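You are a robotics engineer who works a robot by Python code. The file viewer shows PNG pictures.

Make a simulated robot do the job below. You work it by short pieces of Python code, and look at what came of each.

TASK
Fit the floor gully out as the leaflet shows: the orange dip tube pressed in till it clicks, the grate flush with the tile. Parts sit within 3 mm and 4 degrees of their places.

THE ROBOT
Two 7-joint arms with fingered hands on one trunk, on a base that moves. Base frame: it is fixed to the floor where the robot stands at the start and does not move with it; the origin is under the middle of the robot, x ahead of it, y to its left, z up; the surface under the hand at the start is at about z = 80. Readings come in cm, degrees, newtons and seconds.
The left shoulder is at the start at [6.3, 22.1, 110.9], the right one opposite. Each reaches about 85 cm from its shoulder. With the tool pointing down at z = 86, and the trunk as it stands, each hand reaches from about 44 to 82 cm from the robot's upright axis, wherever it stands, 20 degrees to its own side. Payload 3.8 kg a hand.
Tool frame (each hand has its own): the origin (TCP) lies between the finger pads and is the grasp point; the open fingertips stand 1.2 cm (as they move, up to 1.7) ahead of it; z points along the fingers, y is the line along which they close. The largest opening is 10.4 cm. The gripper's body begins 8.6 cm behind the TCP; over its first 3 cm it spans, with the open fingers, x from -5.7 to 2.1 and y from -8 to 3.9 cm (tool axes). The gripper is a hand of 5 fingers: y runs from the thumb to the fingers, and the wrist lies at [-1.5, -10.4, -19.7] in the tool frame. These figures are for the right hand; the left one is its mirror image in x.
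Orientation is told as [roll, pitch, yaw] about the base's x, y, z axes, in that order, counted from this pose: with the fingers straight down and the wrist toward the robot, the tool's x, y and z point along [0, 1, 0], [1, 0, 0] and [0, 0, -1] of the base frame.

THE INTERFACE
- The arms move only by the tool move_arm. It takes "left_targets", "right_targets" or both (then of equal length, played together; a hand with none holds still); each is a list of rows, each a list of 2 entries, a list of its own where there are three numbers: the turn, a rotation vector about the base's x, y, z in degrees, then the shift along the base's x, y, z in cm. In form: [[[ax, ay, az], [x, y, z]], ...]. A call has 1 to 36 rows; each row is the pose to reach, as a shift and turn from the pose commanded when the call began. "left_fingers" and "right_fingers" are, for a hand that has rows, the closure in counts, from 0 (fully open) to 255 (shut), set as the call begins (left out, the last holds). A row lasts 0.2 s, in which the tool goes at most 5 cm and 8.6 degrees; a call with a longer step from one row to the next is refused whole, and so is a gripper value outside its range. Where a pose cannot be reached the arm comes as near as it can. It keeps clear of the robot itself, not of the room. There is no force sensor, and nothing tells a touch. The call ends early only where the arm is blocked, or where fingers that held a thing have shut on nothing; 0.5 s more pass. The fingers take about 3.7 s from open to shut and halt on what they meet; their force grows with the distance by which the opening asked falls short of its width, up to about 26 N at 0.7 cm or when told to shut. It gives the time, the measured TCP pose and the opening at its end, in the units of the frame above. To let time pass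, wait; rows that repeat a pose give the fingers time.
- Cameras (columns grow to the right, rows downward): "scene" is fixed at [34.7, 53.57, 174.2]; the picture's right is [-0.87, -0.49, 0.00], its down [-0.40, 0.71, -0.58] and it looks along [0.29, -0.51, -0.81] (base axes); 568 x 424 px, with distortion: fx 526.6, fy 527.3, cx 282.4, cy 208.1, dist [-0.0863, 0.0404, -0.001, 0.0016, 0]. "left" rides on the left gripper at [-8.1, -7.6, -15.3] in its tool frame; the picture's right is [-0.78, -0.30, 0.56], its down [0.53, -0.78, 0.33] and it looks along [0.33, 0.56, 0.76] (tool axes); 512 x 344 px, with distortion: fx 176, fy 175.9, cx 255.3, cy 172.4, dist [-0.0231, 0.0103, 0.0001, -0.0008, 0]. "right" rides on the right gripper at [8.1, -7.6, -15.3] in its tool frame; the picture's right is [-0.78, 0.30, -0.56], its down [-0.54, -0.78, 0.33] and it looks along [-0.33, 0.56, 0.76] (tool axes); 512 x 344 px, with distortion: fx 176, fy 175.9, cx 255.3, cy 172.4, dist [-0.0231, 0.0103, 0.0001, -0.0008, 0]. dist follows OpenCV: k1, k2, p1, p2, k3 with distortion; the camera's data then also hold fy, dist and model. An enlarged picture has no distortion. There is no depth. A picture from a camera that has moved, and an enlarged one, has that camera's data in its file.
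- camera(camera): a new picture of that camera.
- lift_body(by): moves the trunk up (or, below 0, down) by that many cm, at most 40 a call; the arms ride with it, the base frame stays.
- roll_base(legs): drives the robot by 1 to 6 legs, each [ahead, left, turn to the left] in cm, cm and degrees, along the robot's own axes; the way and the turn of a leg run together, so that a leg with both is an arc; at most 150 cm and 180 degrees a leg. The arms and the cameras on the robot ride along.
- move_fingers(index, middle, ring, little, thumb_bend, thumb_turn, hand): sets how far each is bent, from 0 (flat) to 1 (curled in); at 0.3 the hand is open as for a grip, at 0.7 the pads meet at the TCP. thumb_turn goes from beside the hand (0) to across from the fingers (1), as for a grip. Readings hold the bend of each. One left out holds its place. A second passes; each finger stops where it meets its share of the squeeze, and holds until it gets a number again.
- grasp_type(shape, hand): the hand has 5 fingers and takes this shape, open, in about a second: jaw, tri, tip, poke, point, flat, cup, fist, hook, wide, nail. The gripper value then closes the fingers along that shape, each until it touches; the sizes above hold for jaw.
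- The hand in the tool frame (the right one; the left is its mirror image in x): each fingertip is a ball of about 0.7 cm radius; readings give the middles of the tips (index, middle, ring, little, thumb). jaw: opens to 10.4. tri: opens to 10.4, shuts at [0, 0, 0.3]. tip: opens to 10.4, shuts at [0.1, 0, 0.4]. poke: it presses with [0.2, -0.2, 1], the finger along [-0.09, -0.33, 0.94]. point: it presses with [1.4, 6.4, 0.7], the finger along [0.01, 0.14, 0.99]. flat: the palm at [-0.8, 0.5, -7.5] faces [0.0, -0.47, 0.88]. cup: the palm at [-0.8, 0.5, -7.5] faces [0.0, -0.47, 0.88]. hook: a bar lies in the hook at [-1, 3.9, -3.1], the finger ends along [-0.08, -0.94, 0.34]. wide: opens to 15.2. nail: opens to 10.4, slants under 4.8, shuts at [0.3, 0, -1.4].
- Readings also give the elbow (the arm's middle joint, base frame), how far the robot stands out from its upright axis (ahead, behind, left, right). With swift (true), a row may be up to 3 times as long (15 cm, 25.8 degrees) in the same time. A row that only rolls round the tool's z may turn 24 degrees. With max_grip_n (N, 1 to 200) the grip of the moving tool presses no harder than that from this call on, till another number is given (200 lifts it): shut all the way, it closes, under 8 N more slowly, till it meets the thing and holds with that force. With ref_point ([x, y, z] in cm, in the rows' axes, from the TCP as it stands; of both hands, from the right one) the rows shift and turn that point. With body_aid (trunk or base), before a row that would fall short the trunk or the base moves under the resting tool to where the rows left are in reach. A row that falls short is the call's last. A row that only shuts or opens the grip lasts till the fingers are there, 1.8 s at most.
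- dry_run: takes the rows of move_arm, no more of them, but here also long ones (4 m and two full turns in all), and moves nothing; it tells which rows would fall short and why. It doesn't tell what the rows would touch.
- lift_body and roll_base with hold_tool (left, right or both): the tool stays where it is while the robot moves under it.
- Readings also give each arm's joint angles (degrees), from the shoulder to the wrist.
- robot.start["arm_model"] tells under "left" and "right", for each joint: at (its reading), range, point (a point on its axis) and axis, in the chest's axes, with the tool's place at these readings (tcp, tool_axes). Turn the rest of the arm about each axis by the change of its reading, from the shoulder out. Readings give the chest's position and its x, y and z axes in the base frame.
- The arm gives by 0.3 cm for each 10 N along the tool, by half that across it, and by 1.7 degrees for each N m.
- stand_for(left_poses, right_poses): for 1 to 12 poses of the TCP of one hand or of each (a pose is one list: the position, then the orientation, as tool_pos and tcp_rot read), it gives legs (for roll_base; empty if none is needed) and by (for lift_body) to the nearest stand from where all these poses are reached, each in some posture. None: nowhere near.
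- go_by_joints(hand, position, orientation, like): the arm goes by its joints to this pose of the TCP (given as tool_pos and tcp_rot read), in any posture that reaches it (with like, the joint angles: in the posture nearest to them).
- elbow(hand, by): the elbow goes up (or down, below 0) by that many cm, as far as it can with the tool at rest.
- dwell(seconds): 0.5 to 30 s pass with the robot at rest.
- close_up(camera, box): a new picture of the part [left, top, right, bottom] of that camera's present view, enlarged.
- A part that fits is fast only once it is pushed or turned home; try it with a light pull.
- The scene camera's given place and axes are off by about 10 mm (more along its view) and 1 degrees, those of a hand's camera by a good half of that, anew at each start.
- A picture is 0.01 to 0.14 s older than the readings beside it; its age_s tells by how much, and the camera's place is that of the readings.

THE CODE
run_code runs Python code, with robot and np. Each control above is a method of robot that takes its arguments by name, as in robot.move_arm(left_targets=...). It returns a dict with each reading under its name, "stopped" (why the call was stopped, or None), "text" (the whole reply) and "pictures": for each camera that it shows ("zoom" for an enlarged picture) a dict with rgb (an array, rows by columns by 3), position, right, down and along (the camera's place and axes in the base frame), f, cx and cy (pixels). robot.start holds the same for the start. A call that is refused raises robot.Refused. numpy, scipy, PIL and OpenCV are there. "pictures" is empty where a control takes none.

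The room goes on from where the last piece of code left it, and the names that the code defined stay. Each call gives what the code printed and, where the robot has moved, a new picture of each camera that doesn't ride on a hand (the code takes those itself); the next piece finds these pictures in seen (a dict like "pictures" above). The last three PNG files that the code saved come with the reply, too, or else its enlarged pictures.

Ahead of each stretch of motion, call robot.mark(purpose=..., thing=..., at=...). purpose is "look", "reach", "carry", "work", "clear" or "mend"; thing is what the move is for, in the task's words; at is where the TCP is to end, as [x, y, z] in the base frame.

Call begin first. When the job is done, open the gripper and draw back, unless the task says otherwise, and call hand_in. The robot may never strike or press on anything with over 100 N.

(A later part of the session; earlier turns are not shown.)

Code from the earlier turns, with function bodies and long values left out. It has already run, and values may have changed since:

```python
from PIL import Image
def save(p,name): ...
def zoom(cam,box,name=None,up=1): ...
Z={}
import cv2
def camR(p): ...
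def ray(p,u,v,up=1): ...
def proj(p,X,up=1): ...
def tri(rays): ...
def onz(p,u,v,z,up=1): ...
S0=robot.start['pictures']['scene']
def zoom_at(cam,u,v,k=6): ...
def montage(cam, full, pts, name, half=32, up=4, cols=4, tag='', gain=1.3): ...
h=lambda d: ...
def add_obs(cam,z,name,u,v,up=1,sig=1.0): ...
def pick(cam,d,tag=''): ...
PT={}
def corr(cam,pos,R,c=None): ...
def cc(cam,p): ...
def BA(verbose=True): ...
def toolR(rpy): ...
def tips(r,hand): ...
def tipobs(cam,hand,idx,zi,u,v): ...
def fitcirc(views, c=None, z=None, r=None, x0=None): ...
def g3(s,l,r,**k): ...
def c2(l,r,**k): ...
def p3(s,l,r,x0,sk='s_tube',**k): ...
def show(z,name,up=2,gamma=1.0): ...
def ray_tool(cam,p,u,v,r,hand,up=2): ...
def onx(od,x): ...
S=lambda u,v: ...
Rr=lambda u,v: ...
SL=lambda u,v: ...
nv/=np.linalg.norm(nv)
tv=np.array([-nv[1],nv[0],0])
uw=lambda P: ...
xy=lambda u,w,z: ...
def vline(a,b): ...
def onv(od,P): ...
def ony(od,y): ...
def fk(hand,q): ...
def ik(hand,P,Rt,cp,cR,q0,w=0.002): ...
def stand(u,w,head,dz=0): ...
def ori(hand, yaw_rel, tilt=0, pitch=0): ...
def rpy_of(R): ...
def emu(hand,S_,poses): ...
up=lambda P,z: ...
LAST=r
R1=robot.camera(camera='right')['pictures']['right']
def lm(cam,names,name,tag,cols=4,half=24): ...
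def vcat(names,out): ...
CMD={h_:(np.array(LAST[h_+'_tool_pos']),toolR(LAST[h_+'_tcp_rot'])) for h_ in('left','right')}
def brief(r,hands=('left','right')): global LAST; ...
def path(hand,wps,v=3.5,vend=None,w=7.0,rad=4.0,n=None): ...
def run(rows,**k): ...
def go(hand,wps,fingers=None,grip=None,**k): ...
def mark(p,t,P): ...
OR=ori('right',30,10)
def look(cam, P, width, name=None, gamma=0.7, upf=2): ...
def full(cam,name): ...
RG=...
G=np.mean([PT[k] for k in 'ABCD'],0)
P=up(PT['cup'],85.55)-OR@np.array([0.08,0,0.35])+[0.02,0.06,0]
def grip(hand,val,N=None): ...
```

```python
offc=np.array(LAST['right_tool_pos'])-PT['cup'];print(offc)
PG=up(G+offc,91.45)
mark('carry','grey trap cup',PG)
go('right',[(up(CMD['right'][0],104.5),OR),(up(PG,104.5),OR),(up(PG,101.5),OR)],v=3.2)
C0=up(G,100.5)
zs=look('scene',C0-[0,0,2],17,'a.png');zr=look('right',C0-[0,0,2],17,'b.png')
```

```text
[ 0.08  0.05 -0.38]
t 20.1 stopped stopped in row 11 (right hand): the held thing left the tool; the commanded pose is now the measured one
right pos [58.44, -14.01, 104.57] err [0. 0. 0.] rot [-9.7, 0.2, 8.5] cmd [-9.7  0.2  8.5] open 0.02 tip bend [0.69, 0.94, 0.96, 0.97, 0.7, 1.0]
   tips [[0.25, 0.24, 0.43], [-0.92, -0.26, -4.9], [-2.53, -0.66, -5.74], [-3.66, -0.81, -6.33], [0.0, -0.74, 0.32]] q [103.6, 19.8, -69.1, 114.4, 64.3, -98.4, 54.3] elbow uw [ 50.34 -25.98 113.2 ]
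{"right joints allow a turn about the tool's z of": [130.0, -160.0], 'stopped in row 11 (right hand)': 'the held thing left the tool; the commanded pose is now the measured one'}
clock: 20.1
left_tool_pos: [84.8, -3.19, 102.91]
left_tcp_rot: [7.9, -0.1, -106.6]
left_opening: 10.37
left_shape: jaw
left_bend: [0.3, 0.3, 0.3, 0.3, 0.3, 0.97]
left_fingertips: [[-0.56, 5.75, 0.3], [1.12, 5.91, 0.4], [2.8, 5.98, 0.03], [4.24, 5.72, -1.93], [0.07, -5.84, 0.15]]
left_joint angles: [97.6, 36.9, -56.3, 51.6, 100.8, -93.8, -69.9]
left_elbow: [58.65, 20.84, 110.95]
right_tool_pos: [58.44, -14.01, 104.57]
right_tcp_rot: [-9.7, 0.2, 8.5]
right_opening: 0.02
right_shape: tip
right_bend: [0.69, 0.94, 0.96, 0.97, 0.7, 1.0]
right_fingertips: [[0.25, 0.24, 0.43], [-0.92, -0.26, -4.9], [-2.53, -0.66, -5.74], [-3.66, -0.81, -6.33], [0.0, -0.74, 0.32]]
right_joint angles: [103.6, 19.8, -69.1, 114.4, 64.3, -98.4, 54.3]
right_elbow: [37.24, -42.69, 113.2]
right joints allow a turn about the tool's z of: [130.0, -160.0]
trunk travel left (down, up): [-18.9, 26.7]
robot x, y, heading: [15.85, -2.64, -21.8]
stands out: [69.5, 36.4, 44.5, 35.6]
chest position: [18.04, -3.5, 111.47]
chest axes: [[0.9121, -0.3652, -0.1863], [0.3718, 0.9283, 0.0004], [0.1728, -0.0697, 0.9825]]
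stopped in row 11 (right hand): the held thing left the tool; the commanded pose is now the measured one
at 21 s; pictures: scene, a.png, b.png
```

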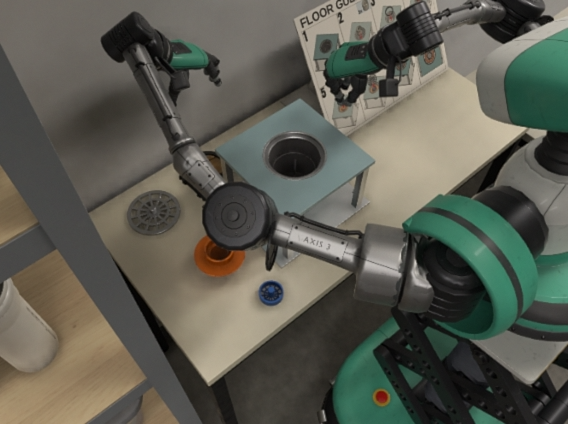

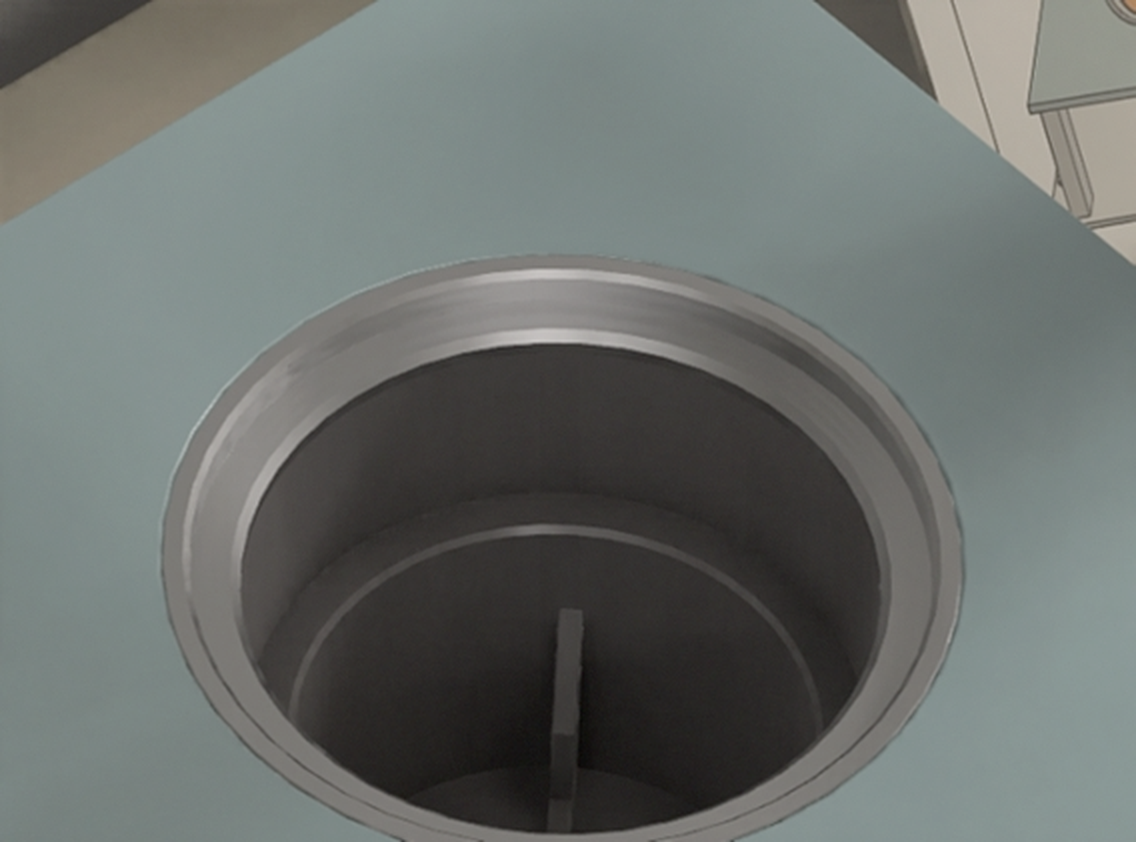

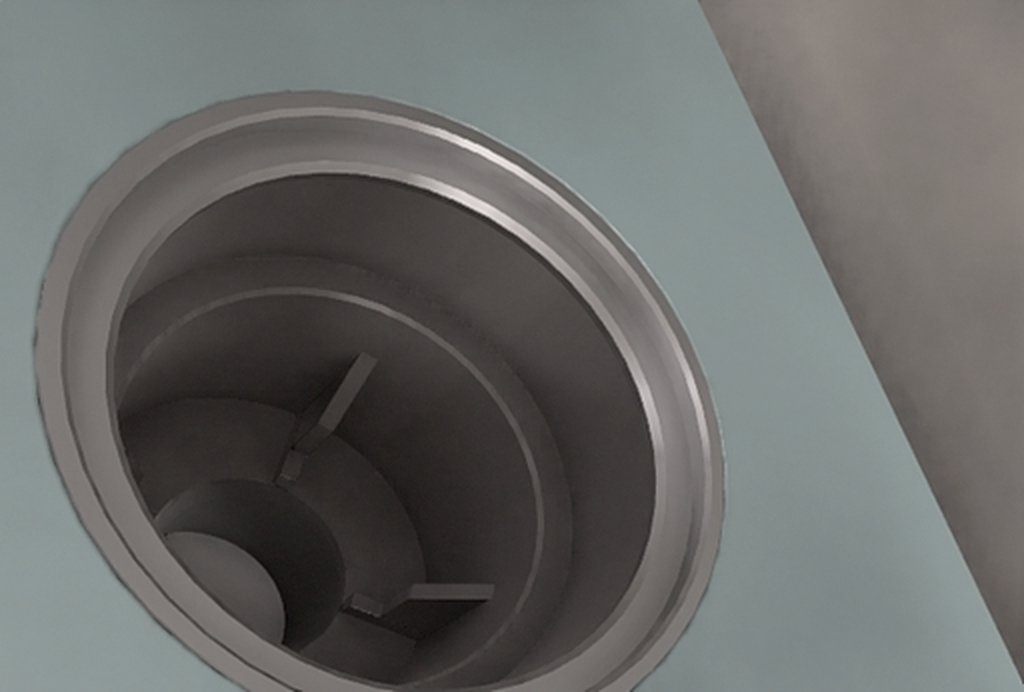

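```python
S2=full('scene','a.png');R2=full('right','b.png');L2=full('left','c.png')
```

```text
at 22 s; pictures: a.png, b.png, c.png
```

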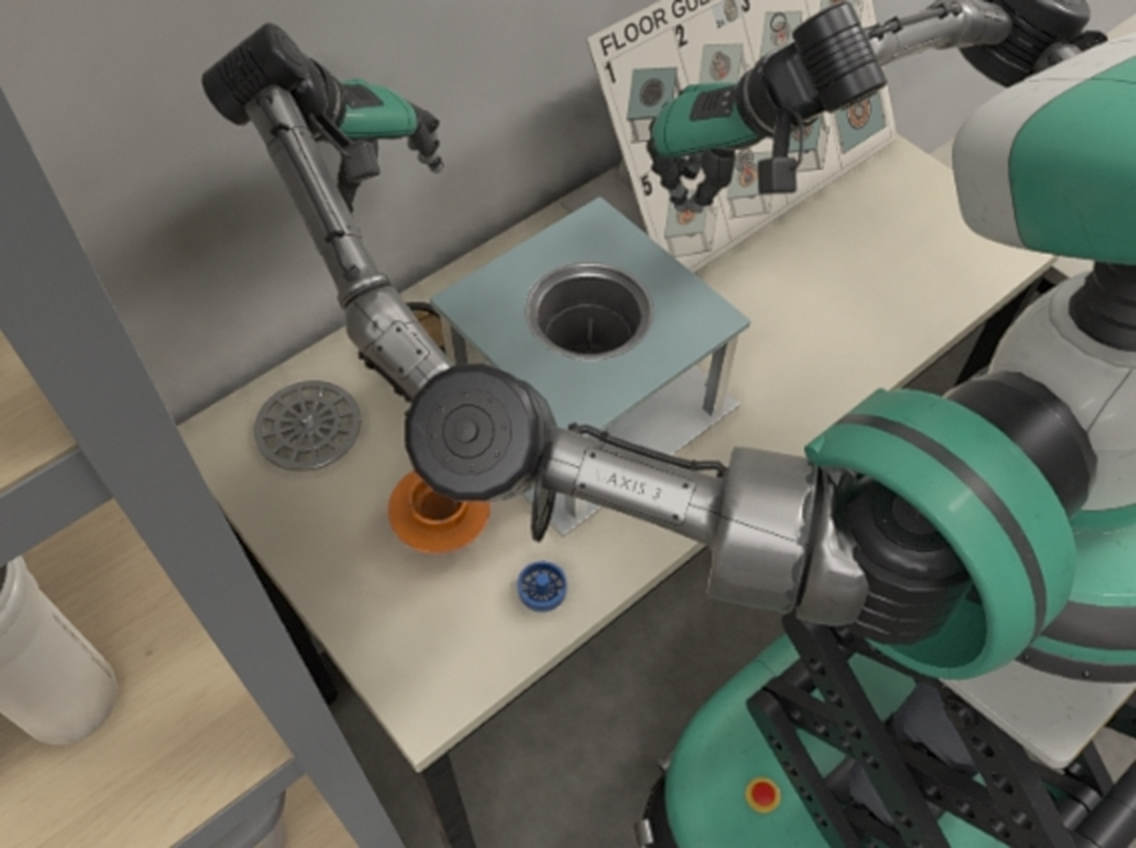

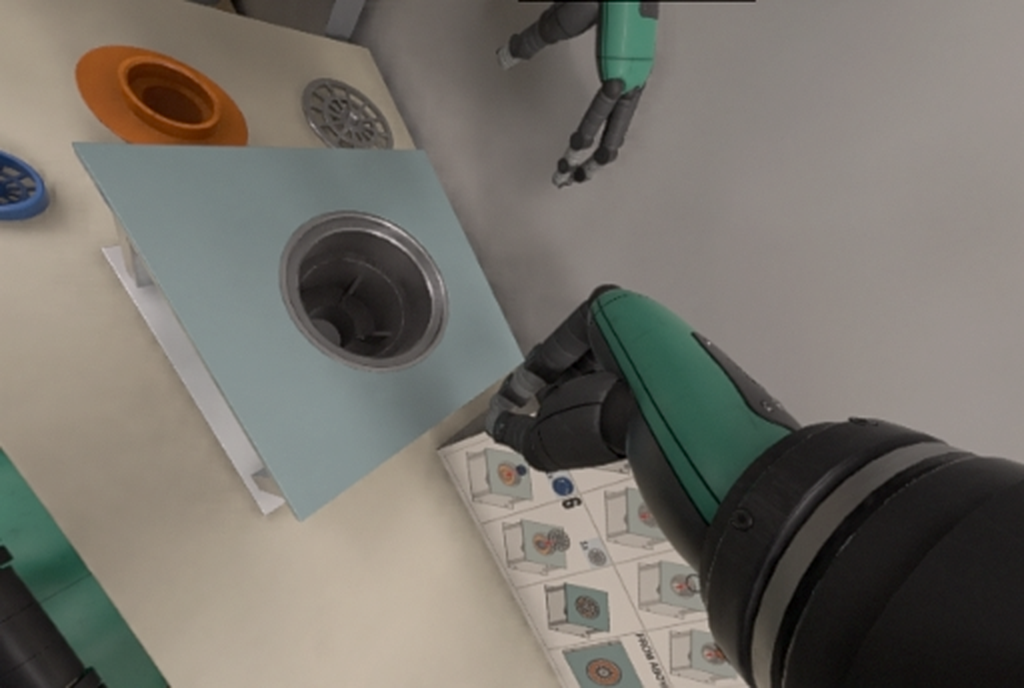

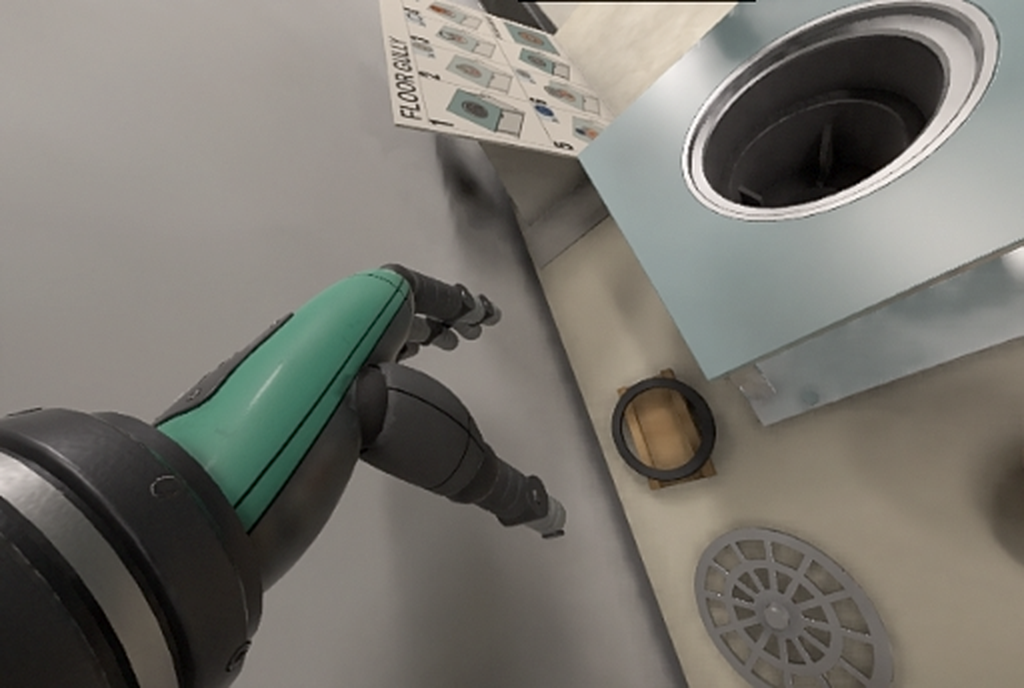

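```python
def ortho(cam,p,z,u0,u1,w0,w1,s=6):
    U,W=np.meshgrid(np.arange(u1,u0,-1/s),np.arange(w1,w0,-1/s),indexing='ij')
    X=U[...,None]*nv+W[...,None]*tv+np.array([0,0,z]); q=cc(cam,p)
    uv=proj(q,X.reshape(-1,3)).astype(np.float32); c=(X.reshape(-1,3)-q['position'])@camR(q).T
    uv[(c[:,2]<1)|(np.hypot(c[:,0],c[:,1])>2*c[:,2])]=-10
    uv=uv.reshape(*U.shape,2)
    return cv2.remap(p['rgb'],uv[...,0],uv[...,1],cv2.INTER_CUBIC)
Image.fromarray(np.vstack([ortho(c,p,82.5,36,92,-48,62,7) for c,p in[('scene',S2),('right',R2),('left',L2)]])).save('a.png')
show(zoom('scene',[290,150,390,225]),'b.png',2,0.7)
show(zoom('right',[105,170,255,280]),'c.png',2,0.7)
```

```text
at 22 s; pictures: a.png, b.png, c.png
```

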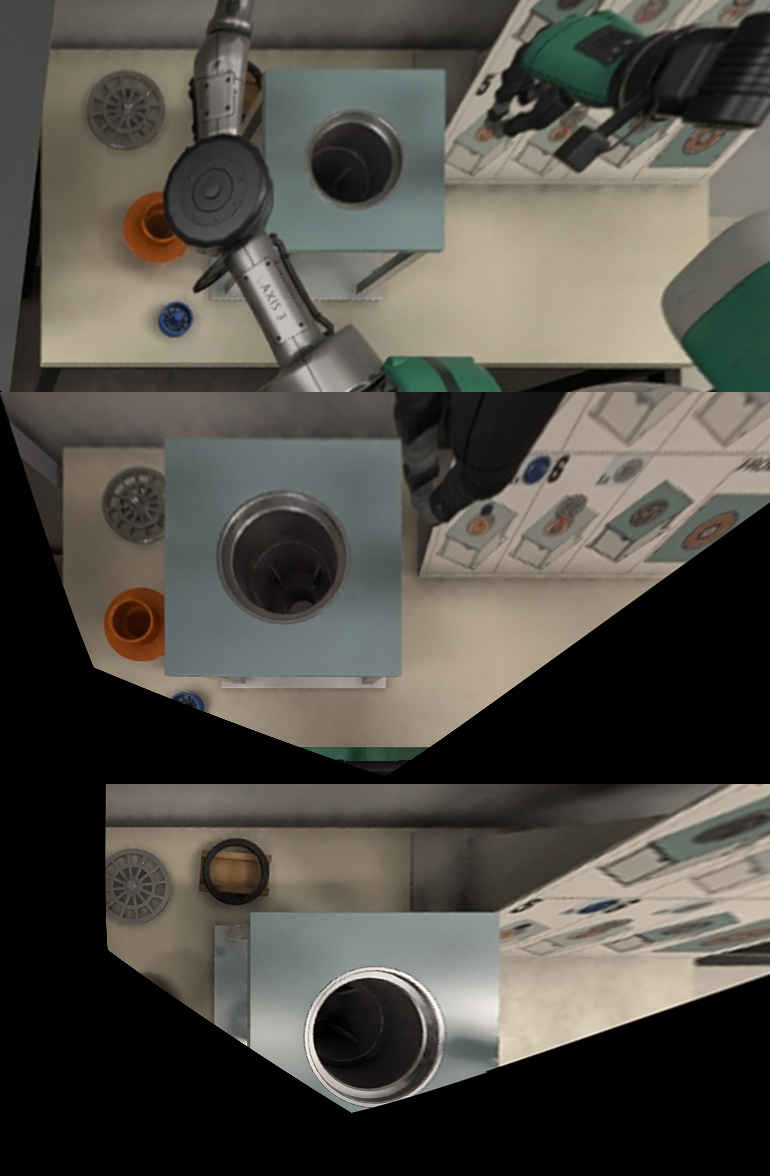

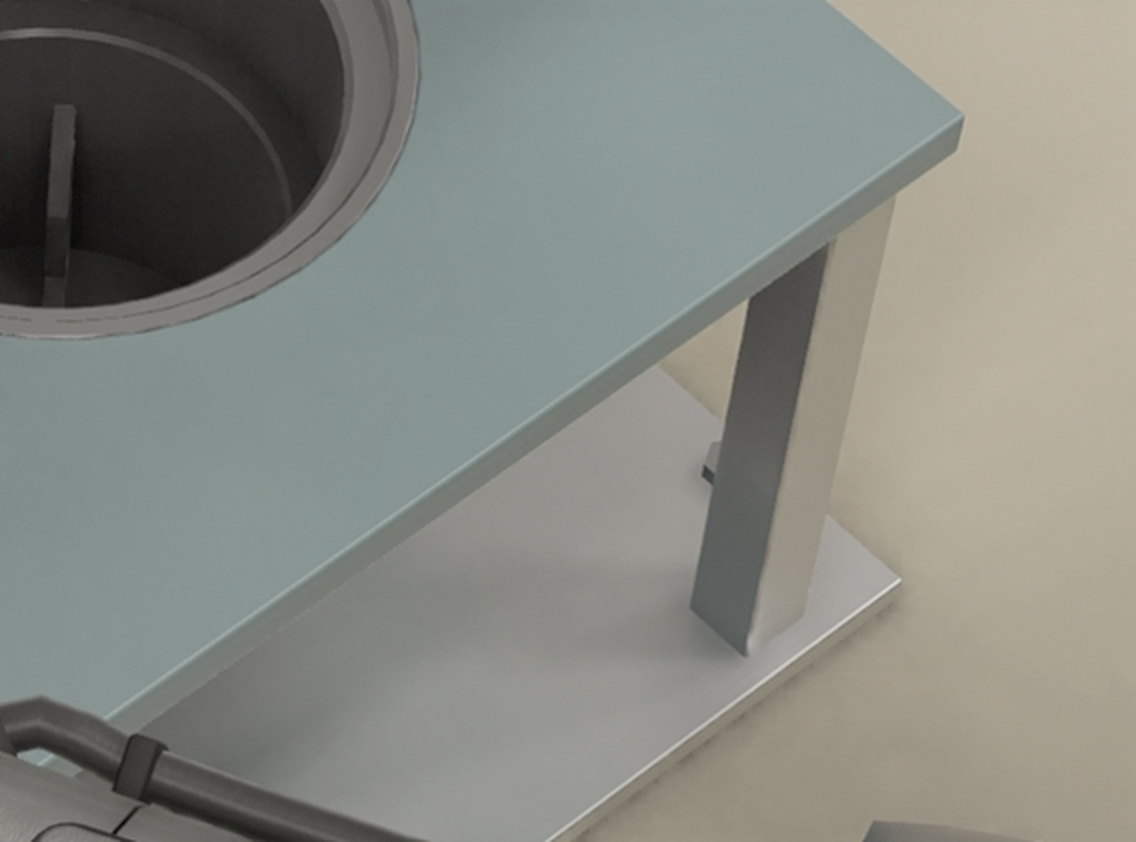

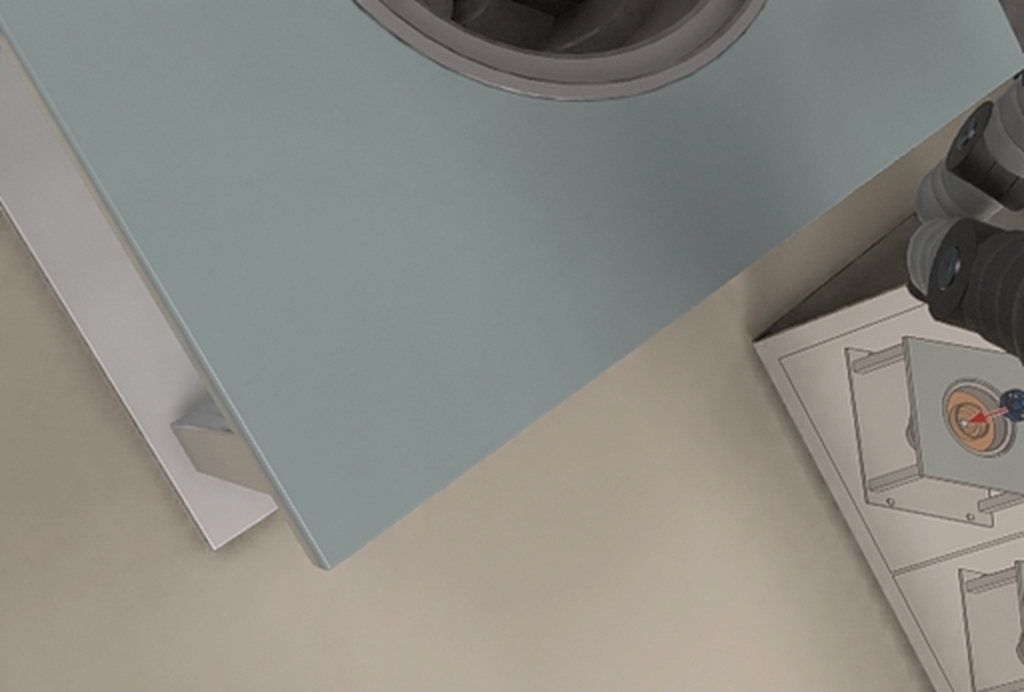

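```python
P=xy(63,-14,97)
rows=path('right',[(P,OR)]);print(robot.dry_run(right_targets=rows)['text'])
mark('mend','grey trap cup',P)
run({'right':rows},right_fingers=120)
R3=full('right','a.png')
```

```text
every row is in reach
right fingertips at the last pose, as now bent (base frame): [[53.5, -35.9, 96.5], [52.9, -36.2, 102.3], [52.9, -37.6, 103.3], [52.9, -38.6, 104.1], [52.5, -36.3, 96.7]]
t 24.0 stopped None
right pos [53.24, -36.09, 96.88] err [-0.18  0.12 -0.12] rot [-10.2, -0.1, 8.6] cmd [-10.   -0.    8.4] open 5.6 tip bend [0.48, 0.93, 0.95, 0.96, 0.49, 1.0]
   tips [[0.04, 3.46, 0.3], [-0.86, -0.47, -4.74], [-2.62, -0.74, -5.44], [-3.66, -0.96, -6.1], [0.03, -3.63, 0.29]] q [85.7, 66.6, -62.6, 130.9, 67.1, -76.9, 29.3] elbow uw [ 35.67 -44.23 108.32]
{"right joints allow a turn about the tool's z of": [150.0, -200.0]}
at 24 s; pictures: scene, a.png
```

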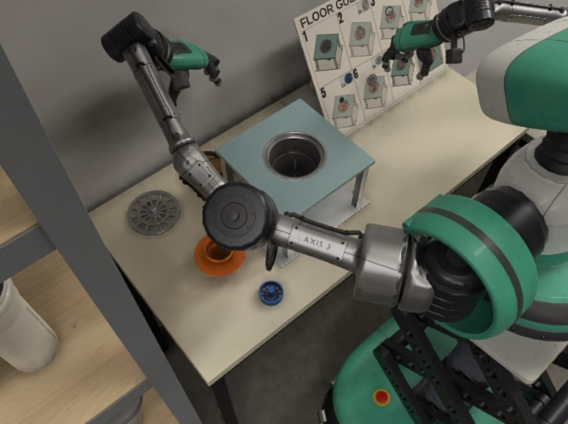

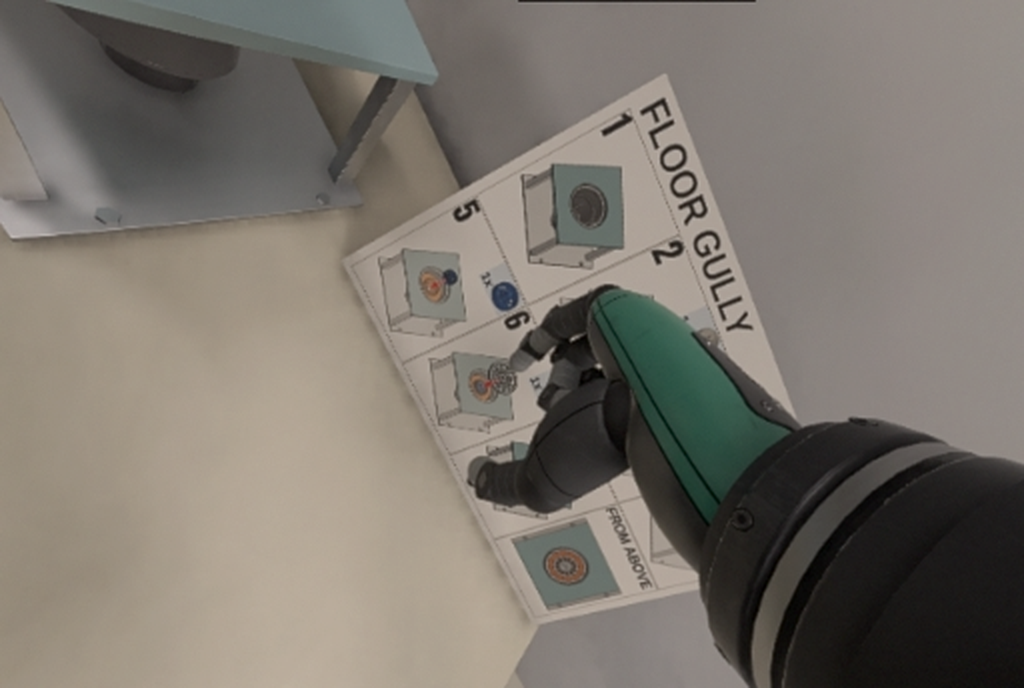

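```python
show(zoom('scene',[200,250,440,424]),'a.png',2,0.55)
show(zoom('scene',[400,100,568,226]),'b.png',2,0.55)
show(zoom('scene',[370,280,568,424]),'c.png',2,0.55)
for z_ in[3,6,10,20,28]:
    print(z_,robot.stand_for(right_poses=[[0,-60,z_,0,28,-90]])['text'])
```

```text
3 legs: None
by: None
6 legs: None
by: None
10 legs: None
by: None
20 legs: None
by: None
28 legs: [[-7.5, -15.0, 0.0]]
by: -10.0
at 24 s; pictures: scene, a.png, b.png, c.png
```

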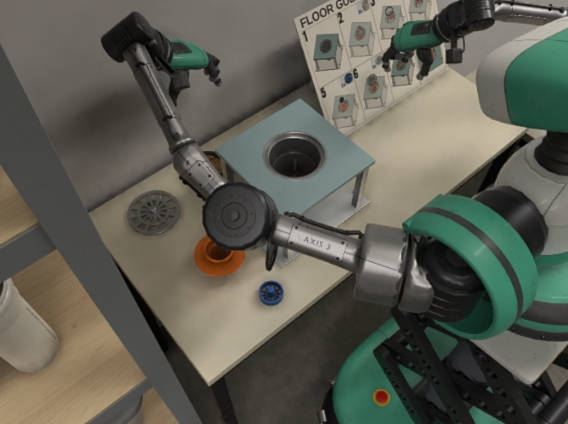

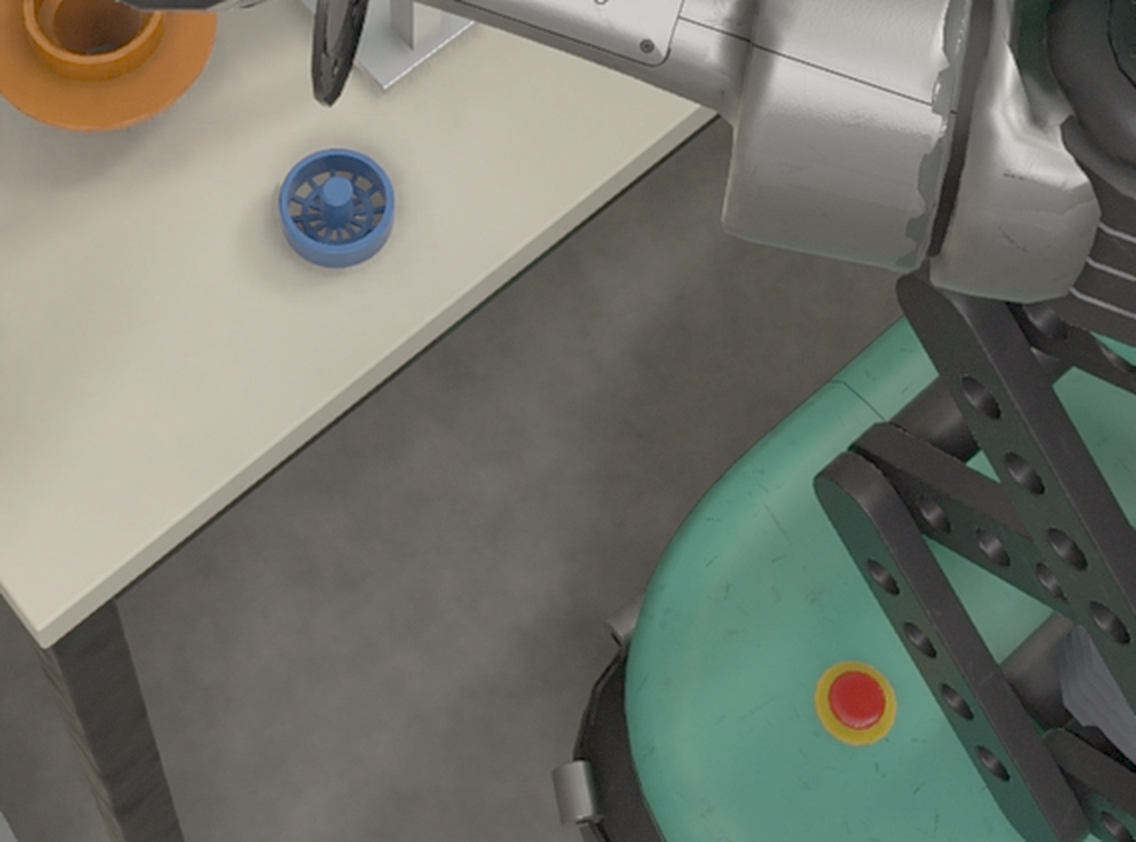

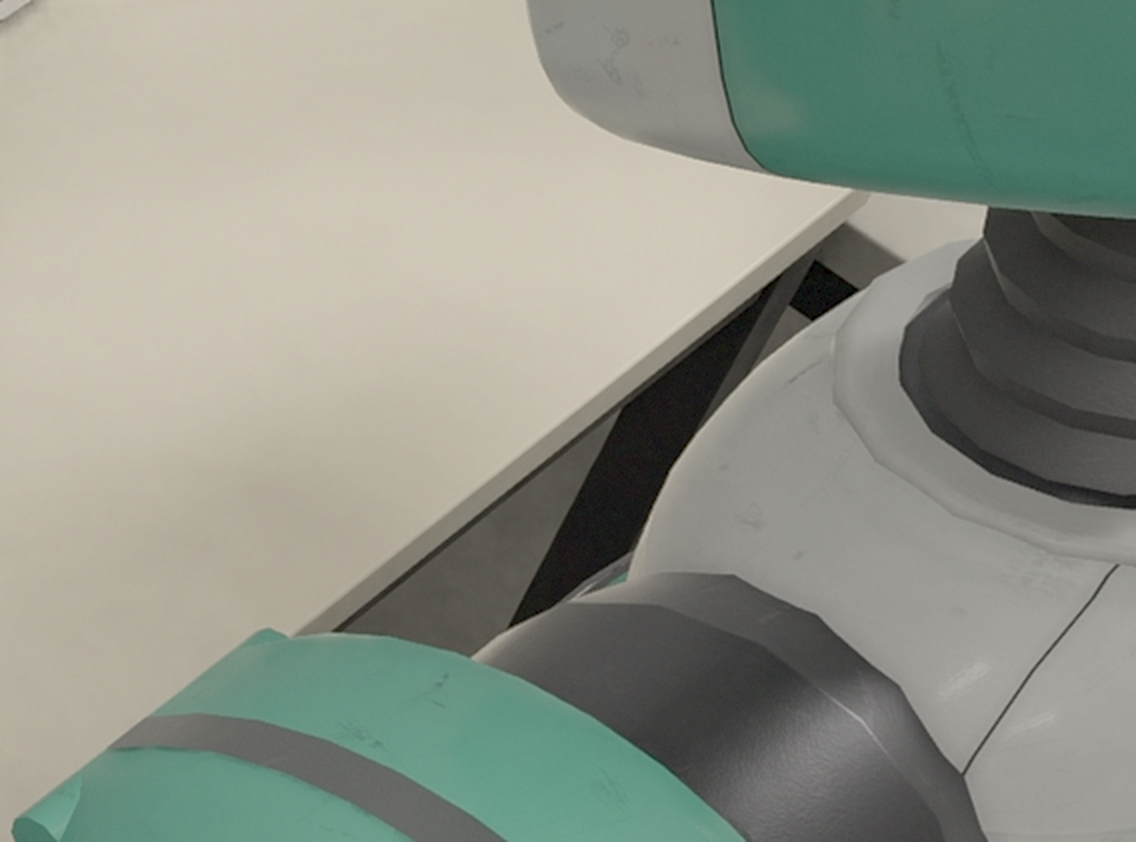

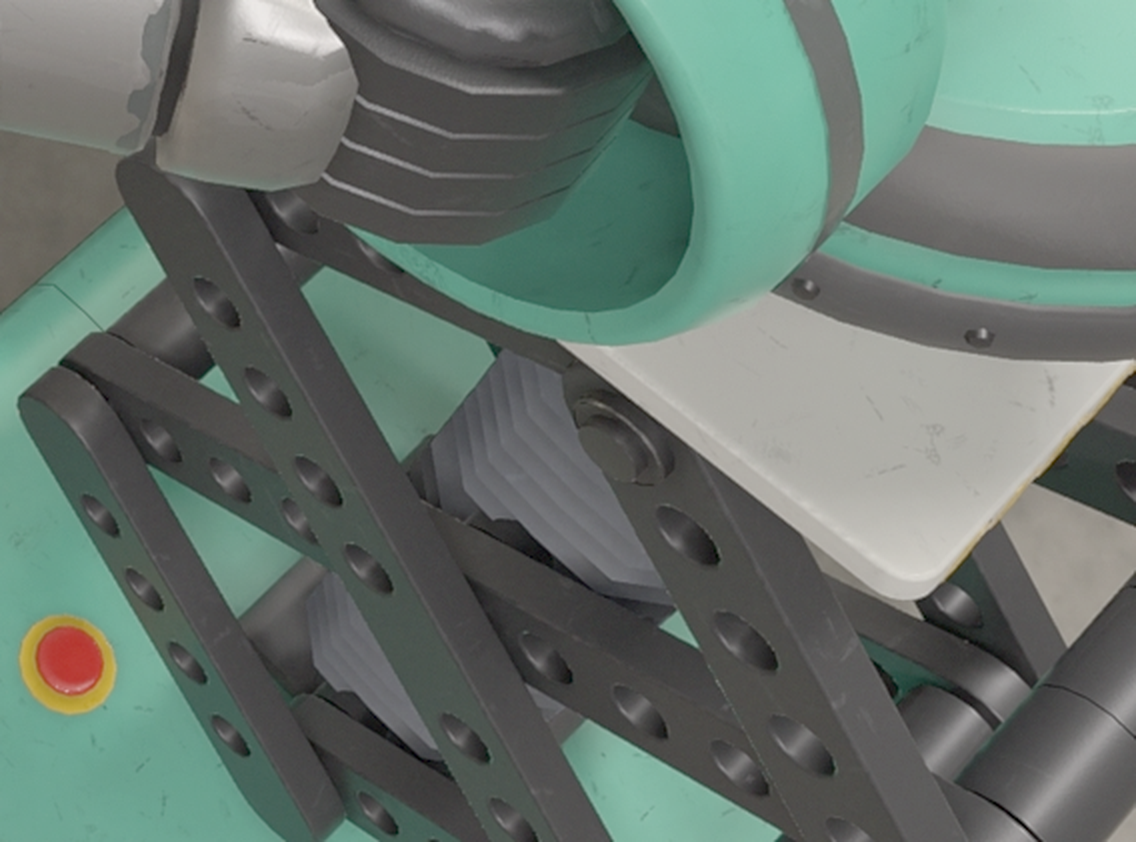

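```python
show(zoom('right',[0,0,230,130]),'a.png',2,0.55)
show(zoom('left',[340,110,512,240]),'b.png',2,0.6)
show(zoom('scene',[195,140,375,275]),'c.png',2,0.6)
```

```text
at 24 s; pictures: a.png, b.png, c.png
```

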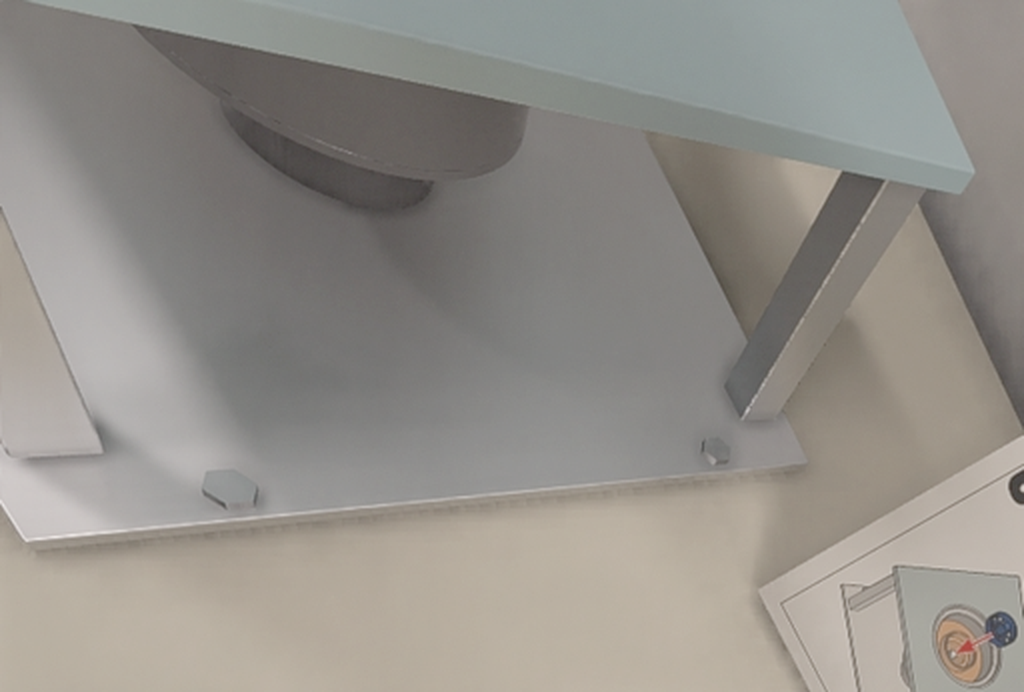

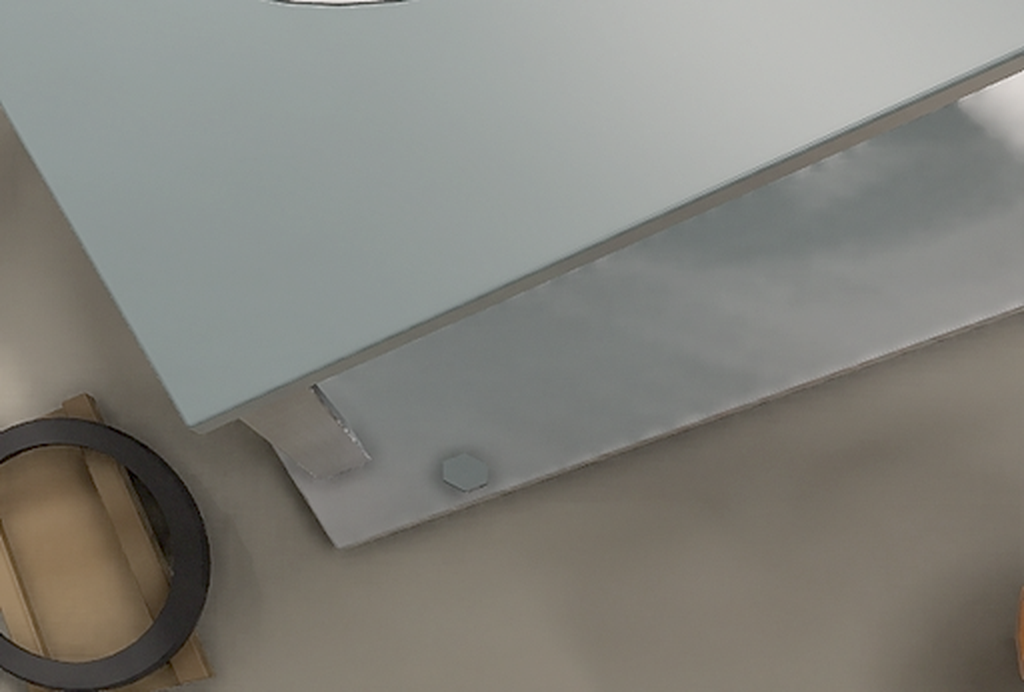

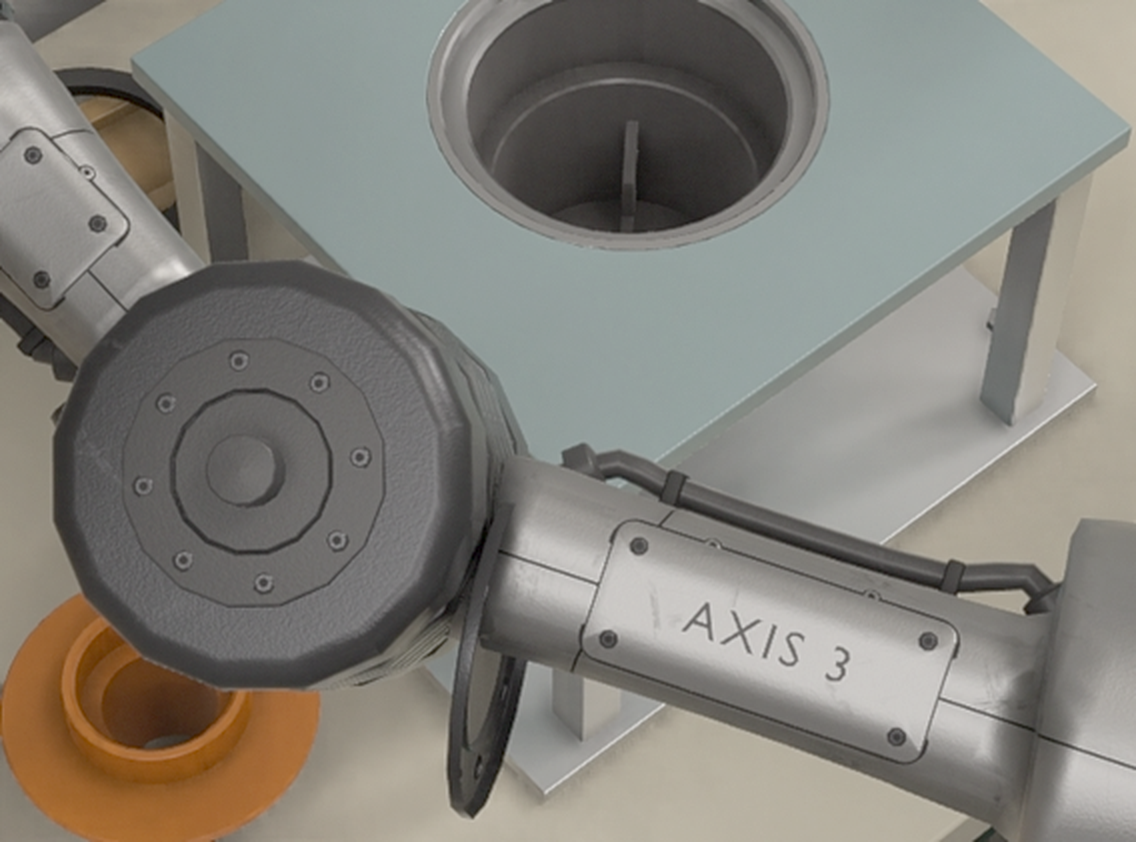

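```python
s0=cc('scene',S0);r1=cc('right',R1)
for z_ in(70,75,80): print(z_,[uw(onz(s0,*p,z_,2)).round() for p in[(1065,258),(1136,320),(935,150),(1136,18)]],[uw(onz(r1,*p,z_,2)).round() for p in[(530,515),(690,590)]])
def chest(): return np.array(LAST['chest position']),np.array(LAST['chest axes']).T
def ikn(hand,P,R,q=None):
    q,e,pts=ik(hand,P,R,*chest(),np.array(LAST[hand+'_joint angles']) if q is None else q);print(q.round(),round(e,2),'elbow',uw(pts[3]).round(),'wrist',uw(pts[5]).round());return q
P=xy(40,-44,94);R=ori('right',-15,15,-20)
ikn('right',P,R);print('cam',uw(P+R@[8.1,-7.6,-15.3]),uw(R@[-.33,.56,.76]))
rows=path('right',[(P,R)]);print(robot.dry_run(right_targets=rows)['text'])
```

```text
70 [array([ 43., -51.,  70.]), array([ 30., -49.,  70.]), array([ 68., -55.,  70.]), array([  67., -108.,   70.])] [array([ 66., -55.,  70.]), array([  66., -108.,   70.])]
75 [array([ 41., -46.,  75.]), array([ 29., -44.,  75.]), array([ 65., -49.,  75.]), array([  64., -100.,   75.])] [array([ 65., -51.,  75.]), array([  65., -100.,   75.])]
80 [array([ 40., -40.,  80.]), array([ 29., -38.,  80.]), array([ 62., -43.,  80.]), array([ 62., -92.,  80.])] [array([ 64., -48.,  80.]), array([ 64., -92.,  80.])]
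[ 92. 130. -73. 141.  81. -83.  25.] 0.0 elbow [  5. -43. 114.] wrist [ 38. -39. 116.]
cam [ 41.32 -31.7  108.3 ] [ 0.11 -0.6  -0.79]
right hand would fall short: row 8, 9, 10 (row 8: joint 4 at its end (1 is at the shoulder); short by 3.4 cm and 5.0 degrees; another posture of the arm reaches the last pose; with body_aid the robot looks for a place from which the rows are in reach)
right fingertips at the last pose, as now bent (base frame): [[23.1, -57.8, 92.5], [22.0, -56.0, 98.6], [21.2, -57.1, 99.9], [20.7, -57.8, 100.7], [18.2, -53.3, 94.9]]
at 24 s; pictures: scene
```

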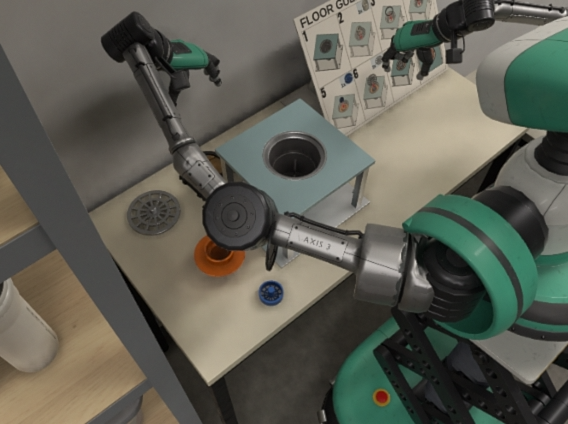

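```python
R=ori('right',35,15,-30);W_=xy(37,-45,118);P=W_-R@[-1.5,-10.4,-19.7]
ikn('right',P,R);print(uw(P),'cam',uw(P+R@[8.1,-7.6,-15.3]),uw(R@[-.33,.56,.76]))
rows=path('right',[(xy(58,-36,97),ori('right',32,12,-12)),(P,R)],rad=10);t_=robot.dry_run(right_targets=rows)['text'];print(t_)
if t_.startswith('every'):
    mark('mend','grey trap cup',P)
    run({'right':rows})
    R4=full('right','a.png')
```

```text
[ 98. 132. -74. 131.  92. -85. -36.] 0.0 elbow [  5. -42. 112.] wrist [ 37. -45. 118.]
[ 38.78 -49.02  96.11] cam [ 32.64 -38.38 110.48] [ 0.41 -0.4  -0.82]
every row is in reach
right fingertips at the last pose, as now bent (base frame): [[20.7, -59.6, 94.1], [19.7, -59.1, 100.4], [20.2, -60.3, 101.7], [20.5, -61.2, 102.6], [14.6, -60.1, 97.6]]
t 27.6 stopped None
right pos [17.92, -59.92, 96.02] err [-0.09 -0.07 -0.09] rot [-17.5, 28.9, 5.1] cmd [-17.19  28.88   4.9 ] open 5.6 tip bend [0.48, 0.93, 0.95, 0.96, 0.49, 1.0]
   tips [[0.04, 3.46, 0.3], [-0.86, -0.47, -4.74], [-2.62, -0.74, -5.44], [-3.66, -0.96, -6.1], [0.03, -3.63, 0.29]] q [87.8, 134.4, -69.3, 131.4, 96.2, -77.8, -36.8] elbow uw [  4.43 -41.34 115.96]
{"right joints allow a turn about the tool's z of": [30.0, -170.0]}
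at 28 s; pictures: scene, a.png
```

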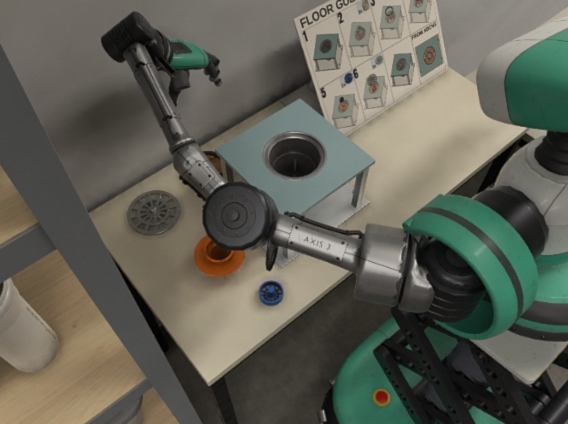

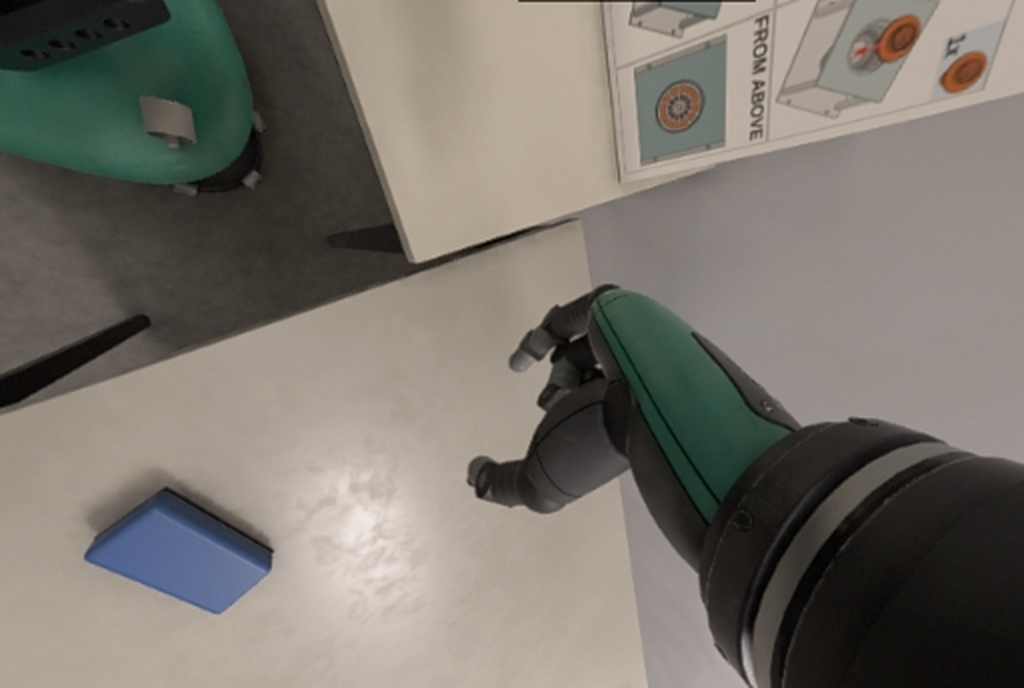

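```python
Z['r_cupb']=zoom('right',[50,35,120,85]);show(Z['r_cupb'],'a.png',2,0.6)
Z['r_base']=zoom('right',[0,0,210,140]);show(Z['r_base'],'b.png',2,0.6)
show(zoom('scene',[450,180,530,240]),'c.png',2,0.6)
```

```text
at 28 s; pictures: a.png, b.png, c.png
```

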